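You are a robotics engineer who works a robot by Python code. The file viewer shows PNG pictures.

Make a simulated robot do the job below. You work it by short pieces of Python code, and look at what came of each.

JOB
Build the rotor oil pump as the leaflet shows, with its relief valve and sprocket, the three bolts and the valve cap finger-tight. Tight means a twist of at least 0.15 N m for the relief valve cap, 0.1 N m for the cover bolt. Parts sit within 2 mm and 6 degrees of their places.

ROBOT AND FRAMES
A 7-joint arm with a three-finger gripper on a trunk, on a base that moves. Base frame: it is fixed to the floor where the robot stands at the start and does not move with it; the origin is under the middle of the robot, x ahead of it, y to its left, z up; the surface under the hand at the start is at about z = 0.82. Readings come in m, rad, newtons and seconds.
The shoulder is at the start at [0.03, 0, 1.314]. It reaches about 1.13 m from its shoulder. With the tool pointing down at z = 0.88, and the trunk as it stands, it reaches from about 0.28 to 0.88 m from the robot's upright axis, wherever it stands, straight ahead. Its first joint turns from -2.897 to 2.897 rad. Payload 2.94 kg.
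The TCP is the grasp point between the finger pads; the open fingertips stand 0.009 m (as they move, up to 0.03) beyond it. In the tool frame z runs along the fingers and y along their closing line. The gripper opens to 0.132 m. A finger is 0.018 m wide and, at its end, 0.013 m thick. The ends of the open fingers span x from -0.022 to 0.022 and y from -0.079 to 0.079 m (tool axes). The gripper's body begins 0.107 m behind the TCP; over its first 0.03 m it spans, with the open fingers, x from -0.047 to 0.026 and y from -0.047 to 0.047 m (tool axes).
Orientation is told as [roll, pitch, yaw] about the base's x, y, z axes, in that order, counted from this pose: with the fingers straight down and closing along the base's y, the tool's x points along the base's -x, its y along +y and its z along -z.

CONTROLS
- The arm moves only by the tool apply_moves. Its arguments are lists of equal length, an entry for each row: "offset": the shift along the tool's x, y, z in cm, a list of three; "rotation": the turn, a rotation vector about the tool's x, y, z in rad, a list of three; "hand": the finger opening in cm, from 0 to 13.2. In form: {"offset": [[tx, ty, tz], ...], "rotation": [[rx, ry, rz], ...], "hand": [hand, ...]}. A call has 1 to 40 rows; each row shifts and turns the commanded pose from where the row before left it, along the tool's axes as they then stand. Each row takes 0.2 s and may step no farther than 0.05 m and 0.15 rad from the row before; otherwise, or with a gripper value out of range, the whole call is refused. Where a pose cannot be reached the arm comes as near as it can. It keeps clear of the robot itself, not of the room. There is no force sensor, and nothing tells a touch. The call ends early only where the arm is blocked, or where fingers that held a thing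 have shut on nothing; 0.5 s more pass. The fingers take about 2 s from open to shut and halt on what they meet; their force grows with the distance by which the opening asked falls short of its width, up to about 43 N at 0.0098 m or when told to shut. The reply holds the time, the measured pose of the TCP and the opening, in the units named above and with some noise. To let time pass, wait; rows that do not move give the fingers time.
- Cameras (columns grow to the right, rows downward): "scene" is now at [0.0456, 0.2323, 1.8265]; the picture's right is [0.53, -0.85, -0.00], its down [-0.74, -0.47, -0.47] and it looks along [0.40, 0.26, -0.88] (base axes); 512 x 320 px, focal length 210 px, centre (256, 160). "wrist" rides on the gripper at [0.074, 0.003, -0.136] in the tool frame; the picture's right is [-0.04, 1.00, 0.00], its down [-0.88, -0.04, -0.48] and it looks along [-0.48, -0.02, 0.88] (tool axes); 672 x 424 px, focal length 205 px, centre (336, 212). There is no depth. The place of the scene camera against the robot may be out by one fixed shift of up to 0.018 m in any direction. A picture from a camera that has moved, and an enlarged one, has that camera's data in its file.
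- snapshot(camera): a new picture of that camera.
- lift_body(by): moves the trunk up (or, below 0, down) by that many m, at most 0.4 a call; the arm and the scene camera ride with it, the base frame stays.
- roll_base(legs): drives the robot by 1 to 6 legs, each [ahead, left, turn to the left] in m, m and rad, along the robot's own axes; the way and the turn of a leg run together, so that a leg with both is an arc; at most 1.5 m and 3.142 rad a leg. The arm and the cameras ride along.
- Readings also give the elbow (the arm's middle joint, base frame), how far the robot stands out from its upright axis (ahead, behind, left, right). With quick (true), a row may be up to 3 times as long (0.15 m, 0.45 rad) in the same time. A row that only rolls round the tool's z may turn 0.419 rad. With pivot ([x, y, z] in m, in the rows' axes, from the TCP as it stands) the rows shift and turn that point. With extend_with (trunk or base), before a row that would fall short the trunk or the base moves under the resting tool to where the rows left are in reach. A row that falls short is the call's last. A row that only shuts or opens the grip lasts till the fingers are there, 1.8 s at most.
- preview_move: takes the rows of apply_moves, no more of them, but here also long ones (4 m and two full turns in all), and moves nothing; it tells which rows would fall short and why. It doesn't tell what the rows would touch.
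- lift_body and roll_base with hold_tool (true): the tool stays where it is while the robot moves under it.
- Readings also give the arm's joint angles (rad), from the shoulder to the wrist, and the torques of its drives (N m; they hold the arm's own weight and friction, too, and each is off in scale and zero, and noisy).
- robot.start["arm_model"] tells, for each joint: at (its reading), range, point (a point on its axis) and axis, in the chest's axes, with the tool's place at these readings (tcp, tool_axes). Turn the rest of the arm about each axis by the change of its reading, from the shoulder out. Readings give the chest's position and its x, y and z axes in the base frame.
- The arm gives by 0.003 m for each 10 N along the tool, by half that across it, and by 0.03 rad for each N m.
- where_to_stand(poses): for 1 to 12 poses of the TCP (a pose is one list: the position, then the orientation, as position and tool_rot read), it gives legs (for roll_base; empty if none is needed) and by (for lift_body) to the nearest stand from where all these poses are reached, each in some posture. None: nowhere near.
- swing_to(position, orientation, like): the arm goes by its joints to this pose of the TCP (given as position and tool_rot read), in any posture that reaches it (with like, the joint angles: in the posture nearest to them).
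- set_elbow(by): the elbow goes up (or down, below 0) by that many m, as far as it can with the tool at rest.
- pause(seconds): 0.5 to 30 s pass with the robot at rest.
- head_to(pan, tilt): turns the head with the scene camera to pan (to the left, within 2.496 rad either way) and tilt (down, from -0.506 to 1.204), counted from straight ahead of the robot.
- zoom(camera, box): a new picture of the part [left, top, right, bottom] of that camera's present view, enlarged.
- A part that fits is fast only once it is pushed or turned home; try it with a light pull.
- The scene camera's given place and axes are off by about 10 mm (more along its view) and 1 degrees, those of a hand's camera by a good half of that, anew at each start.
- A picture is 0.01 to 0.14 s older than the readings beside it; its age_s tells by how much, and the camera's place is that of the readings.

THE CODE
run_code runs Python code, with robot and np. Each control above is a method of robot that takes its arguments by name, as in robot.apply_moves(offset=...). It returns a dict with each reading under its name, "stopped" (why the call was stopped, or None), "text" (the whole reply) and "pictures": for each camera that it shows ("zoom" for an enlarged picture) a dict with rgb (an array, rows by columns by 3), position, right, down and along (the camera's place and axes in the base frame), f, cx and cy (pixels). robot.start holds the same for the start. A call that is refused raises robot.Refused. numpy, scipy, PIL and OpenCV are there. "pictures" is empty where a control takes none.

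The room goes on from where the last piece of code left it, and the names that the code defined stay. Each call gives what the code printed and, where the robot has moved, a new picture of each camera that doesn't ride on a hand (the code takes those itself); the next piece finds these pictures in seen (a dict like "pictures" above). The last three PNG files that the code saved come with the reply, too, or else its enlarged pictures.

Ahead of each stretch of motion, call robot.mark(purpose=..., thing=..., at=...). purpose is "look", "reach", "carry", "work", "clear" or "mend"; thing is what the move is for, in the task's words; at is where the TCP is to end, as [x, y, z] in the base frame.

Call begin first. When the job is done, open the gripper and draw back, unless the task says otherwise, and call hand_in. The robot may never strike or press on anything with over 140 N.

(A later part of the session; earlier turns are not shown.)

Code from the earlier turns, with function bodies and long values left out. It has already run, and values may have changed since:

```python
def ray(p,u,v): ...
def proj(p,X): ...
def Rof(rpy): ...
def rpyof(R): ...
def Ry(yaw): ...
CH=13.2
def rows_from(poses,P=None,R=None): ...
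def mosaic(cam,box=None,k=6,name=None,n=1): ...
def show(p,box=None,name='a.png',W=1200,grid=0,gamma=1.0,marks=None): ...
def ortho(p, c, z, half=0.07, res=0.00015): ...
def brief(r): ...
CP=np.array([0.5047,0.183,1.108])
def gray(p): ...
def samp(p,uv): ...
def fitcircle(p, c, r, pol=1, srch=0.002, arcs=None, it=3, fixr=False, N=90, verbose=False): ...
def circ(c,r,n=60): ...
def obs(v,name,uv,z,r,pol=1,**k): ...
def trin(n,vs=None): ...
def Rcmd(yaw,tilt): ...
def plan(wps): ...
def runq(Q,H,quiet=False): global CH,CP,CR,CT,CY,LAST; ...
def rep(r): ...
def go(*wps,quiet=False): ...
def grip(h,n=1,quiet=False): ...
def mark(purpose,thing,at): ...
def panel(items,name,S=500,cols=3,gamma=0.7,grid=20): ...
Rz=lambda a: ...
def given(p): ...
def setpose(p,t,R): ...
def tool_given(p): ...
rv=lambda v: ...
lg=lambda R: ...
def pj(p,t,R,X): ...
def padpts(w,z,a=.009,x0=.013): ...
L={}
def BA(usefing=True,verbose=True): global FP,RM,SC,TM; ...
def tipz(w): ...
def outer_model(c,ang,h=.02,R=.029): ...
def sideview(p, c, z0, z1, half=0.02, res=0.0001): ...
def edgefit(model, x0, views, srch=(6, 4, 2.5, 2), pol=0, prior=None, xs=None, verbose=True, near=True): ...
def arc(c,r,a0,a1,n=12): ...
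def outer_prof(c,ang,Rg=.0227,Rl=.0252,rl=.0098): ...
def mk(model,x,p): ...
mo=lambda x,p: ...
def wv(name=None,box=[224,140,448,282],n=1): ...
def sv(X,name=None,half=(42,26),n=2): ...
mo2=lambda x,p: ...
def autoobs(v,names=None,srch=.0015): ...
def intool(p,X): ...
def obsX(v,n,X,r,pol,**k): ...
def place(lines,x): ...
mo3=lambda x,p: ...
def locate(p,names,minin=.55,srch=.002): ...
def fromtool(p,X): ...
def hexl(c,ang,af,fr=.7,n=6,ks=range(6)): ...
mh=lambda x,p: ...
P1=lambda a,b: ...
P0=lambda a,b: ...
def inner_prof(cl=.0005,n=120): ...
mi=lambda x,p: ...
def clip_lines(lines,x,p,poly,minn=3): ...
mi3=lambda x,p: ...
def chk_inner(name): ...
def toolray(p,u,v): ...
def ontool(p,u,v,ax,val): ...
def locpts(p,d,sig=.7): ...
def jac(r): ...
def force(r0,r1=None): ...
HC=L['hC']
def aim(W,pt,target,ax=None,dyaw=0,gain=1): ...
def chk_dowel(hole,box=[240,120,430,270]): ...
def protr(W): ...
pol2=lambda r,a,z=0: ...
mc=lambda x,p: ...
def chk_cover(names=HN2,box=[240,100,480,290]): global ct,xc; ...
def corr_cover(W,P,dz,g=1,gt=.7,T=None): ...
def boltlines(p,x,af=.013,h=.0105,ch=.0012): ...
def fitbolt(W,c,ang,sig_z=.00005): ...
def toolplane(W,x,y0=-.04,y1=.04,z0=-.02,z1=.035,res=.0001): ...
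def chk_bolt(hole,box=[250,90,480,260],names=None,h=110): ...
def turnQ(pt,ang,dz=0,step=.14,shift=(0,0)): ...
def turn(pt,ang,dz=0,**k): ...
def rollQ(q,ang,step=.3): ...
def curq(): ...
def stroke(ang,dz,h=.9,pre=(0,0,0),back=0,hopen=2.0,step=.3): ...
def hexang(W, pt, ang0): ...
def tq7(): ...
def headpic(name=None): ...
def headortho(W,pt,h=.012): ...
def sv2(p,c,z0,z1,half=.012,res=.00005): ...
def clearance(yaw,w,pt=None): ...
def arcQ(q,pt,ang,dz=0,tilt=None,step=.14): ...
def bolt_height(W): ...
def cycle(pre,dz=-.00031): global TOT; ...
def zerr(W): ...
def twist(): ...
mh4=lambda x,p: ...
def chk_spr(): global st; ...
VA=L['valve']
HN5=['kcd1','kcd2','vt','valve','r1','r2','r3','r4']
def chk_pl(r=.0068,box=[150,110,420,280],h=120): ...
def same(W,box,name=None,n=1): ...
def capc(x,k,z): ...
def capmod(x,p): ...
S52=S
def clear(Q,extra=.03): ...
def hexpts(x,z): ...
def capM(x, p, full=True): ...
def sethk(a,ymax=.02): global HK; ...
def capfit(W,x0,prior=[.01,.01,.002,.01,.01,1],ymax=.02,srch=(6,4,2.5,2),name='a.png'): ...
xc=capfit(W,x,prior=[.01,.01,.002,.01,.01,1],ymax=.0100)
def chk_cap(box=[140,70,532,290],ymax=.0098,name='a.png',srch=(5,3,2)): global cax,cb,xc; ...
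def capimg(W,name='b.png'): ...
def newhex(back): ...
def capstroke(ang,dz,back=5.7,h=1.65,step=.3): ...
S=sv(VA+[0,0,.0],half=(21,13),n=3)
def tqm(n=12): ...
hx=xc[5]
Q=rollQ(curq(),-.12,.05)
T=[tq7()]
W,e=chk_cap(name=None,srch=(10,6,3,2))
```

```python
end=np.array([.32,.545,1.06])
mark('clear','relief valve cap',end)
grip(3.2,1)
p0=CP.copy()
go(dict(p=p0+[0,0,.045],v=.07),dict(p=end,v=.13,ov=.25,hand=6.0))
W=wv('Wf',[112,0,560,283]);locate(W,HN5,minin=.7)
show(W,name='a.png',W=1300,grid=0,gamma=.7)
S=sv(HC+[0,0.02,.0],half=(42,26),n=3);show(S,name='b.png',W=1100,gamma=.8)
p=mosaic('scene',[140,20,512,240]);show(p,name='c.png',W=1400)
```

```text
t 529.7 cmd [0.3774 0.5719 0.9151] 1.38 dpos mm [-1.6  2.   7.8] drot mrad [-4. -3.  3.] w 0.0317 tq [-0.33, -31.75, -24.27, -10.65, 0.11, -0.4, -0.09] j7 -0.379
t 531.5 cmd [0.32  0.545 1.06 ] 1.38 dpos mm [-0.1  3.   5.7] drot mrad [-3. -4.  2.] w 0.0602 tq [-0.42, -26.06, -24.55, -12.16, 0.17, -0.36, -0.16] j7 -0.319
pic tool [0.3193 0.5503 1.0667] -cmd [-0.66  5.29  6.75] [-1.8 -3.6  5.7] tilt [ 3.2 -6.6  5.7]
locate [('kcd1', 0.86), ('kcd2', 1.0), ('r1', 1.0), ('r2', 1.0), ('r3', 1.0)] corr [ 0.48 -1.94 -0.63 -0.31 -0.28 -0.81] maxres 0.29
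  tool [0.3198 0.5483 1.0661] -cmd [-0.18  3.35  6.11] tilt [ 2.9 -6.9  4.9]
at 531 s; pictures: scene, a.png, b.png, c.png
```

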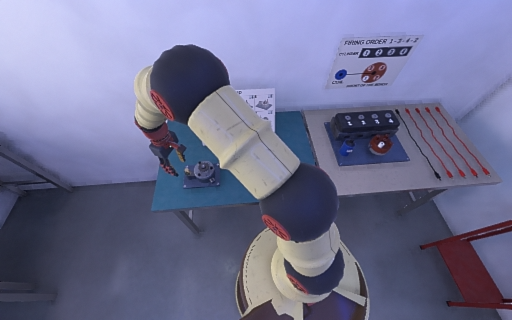

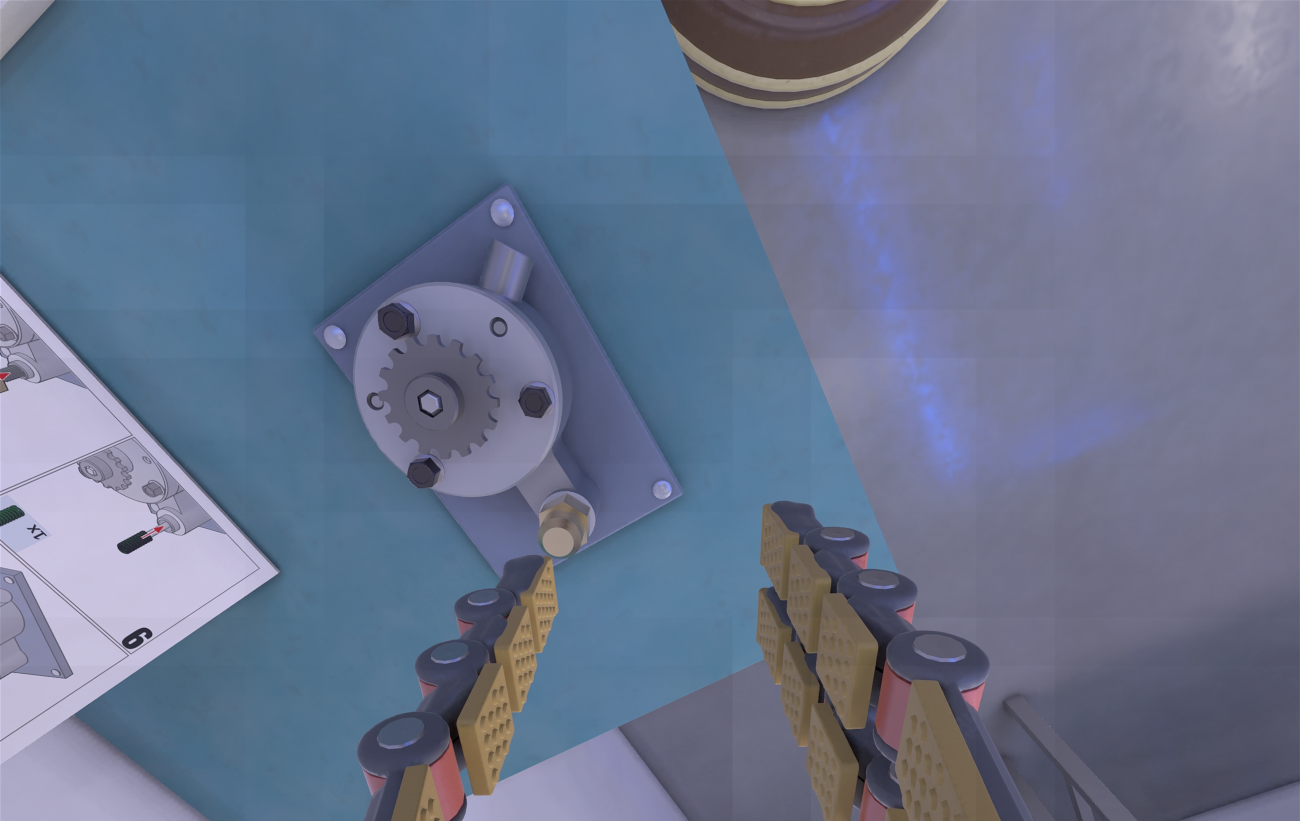

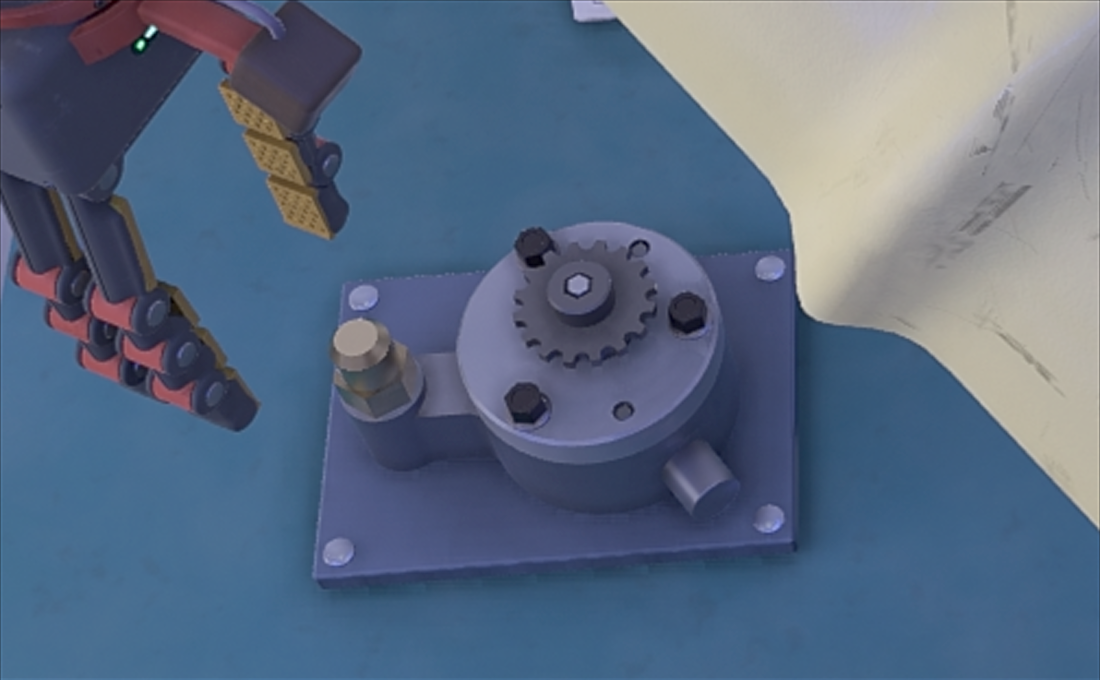

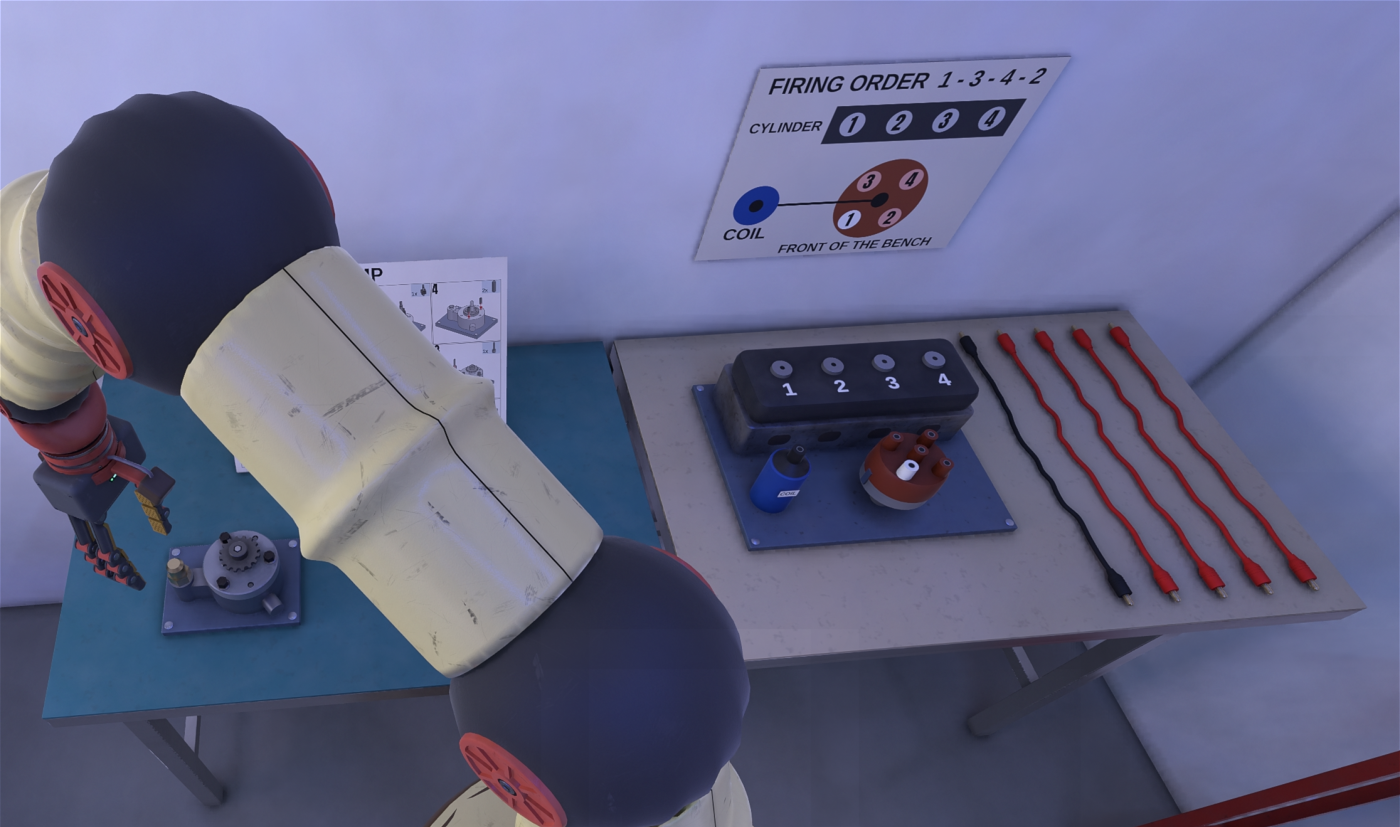

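```python
locate(S,['kcd1','kcd2','r1','r2','r3','r4'],minin=.6)
top=np.r_[VA[:2],.8712+.037]
for p in (W,S):
    f=fitcircle(p,top,.008,0,.0012);o,d=ray(p,*f['uv']);s=((VA-o)[:2]@d[:2])/(d[:2]@d[:2]);X=o+d*s
    print(p['cam'],'cap top',X,'bottom above tower top mm',round((X[2]-.037-L['vt'][2])*1e3,2),'inl',f['inl'])
panel([(W,proj(W,VA),90,[proj(W,circ(top,.008,12))]),(S,proj(S,VA),32,[proj(S,circ(top,.008,12))]),(S52,(265,395),65),(S,proj(S,HC),125)],'a.png',S=550,cols=2,grid=0)
```

```text
locate [('kcd1', 0.83), ('kcd2', 1.0), ('r1', 0.88), ('r2', 1.0), ('r3', 1.0), ('r4', 1.0)] corr [ 0.08 -0.07  0.01 -0.02 -0.04 -0.29] maxres 0.18
wrist cap top [0.3768 0.5738 0.908 ] bottom above tower top mm -0.07 inl 1.0
scene cap top [0.3769 0.5737 0.9083] bottom above tower top mm 0.21 inl 1.0
at 531 s; pictures: a.png
```

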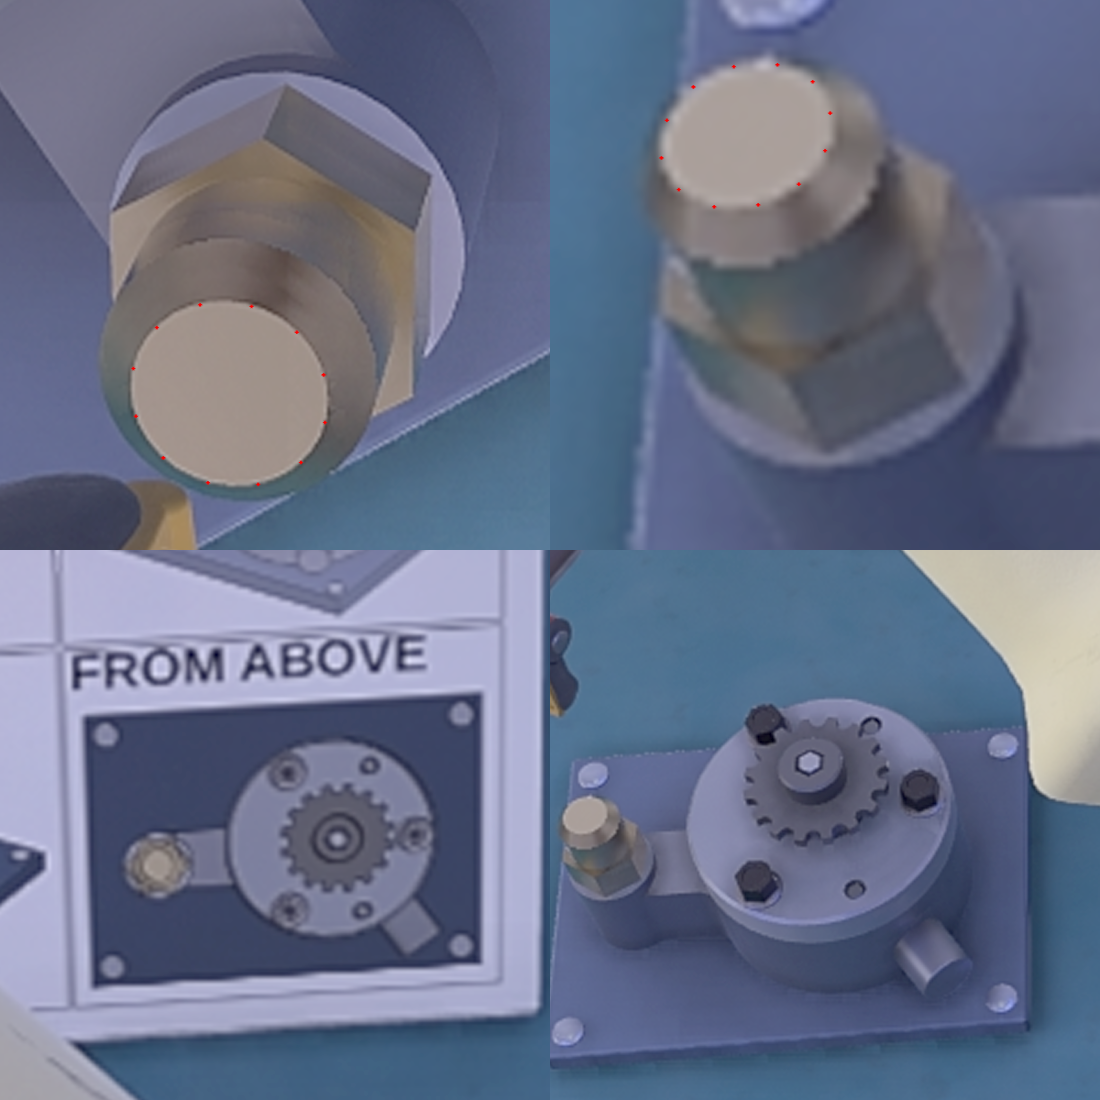

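Request:
hand_in()

```text
Handed in.
```

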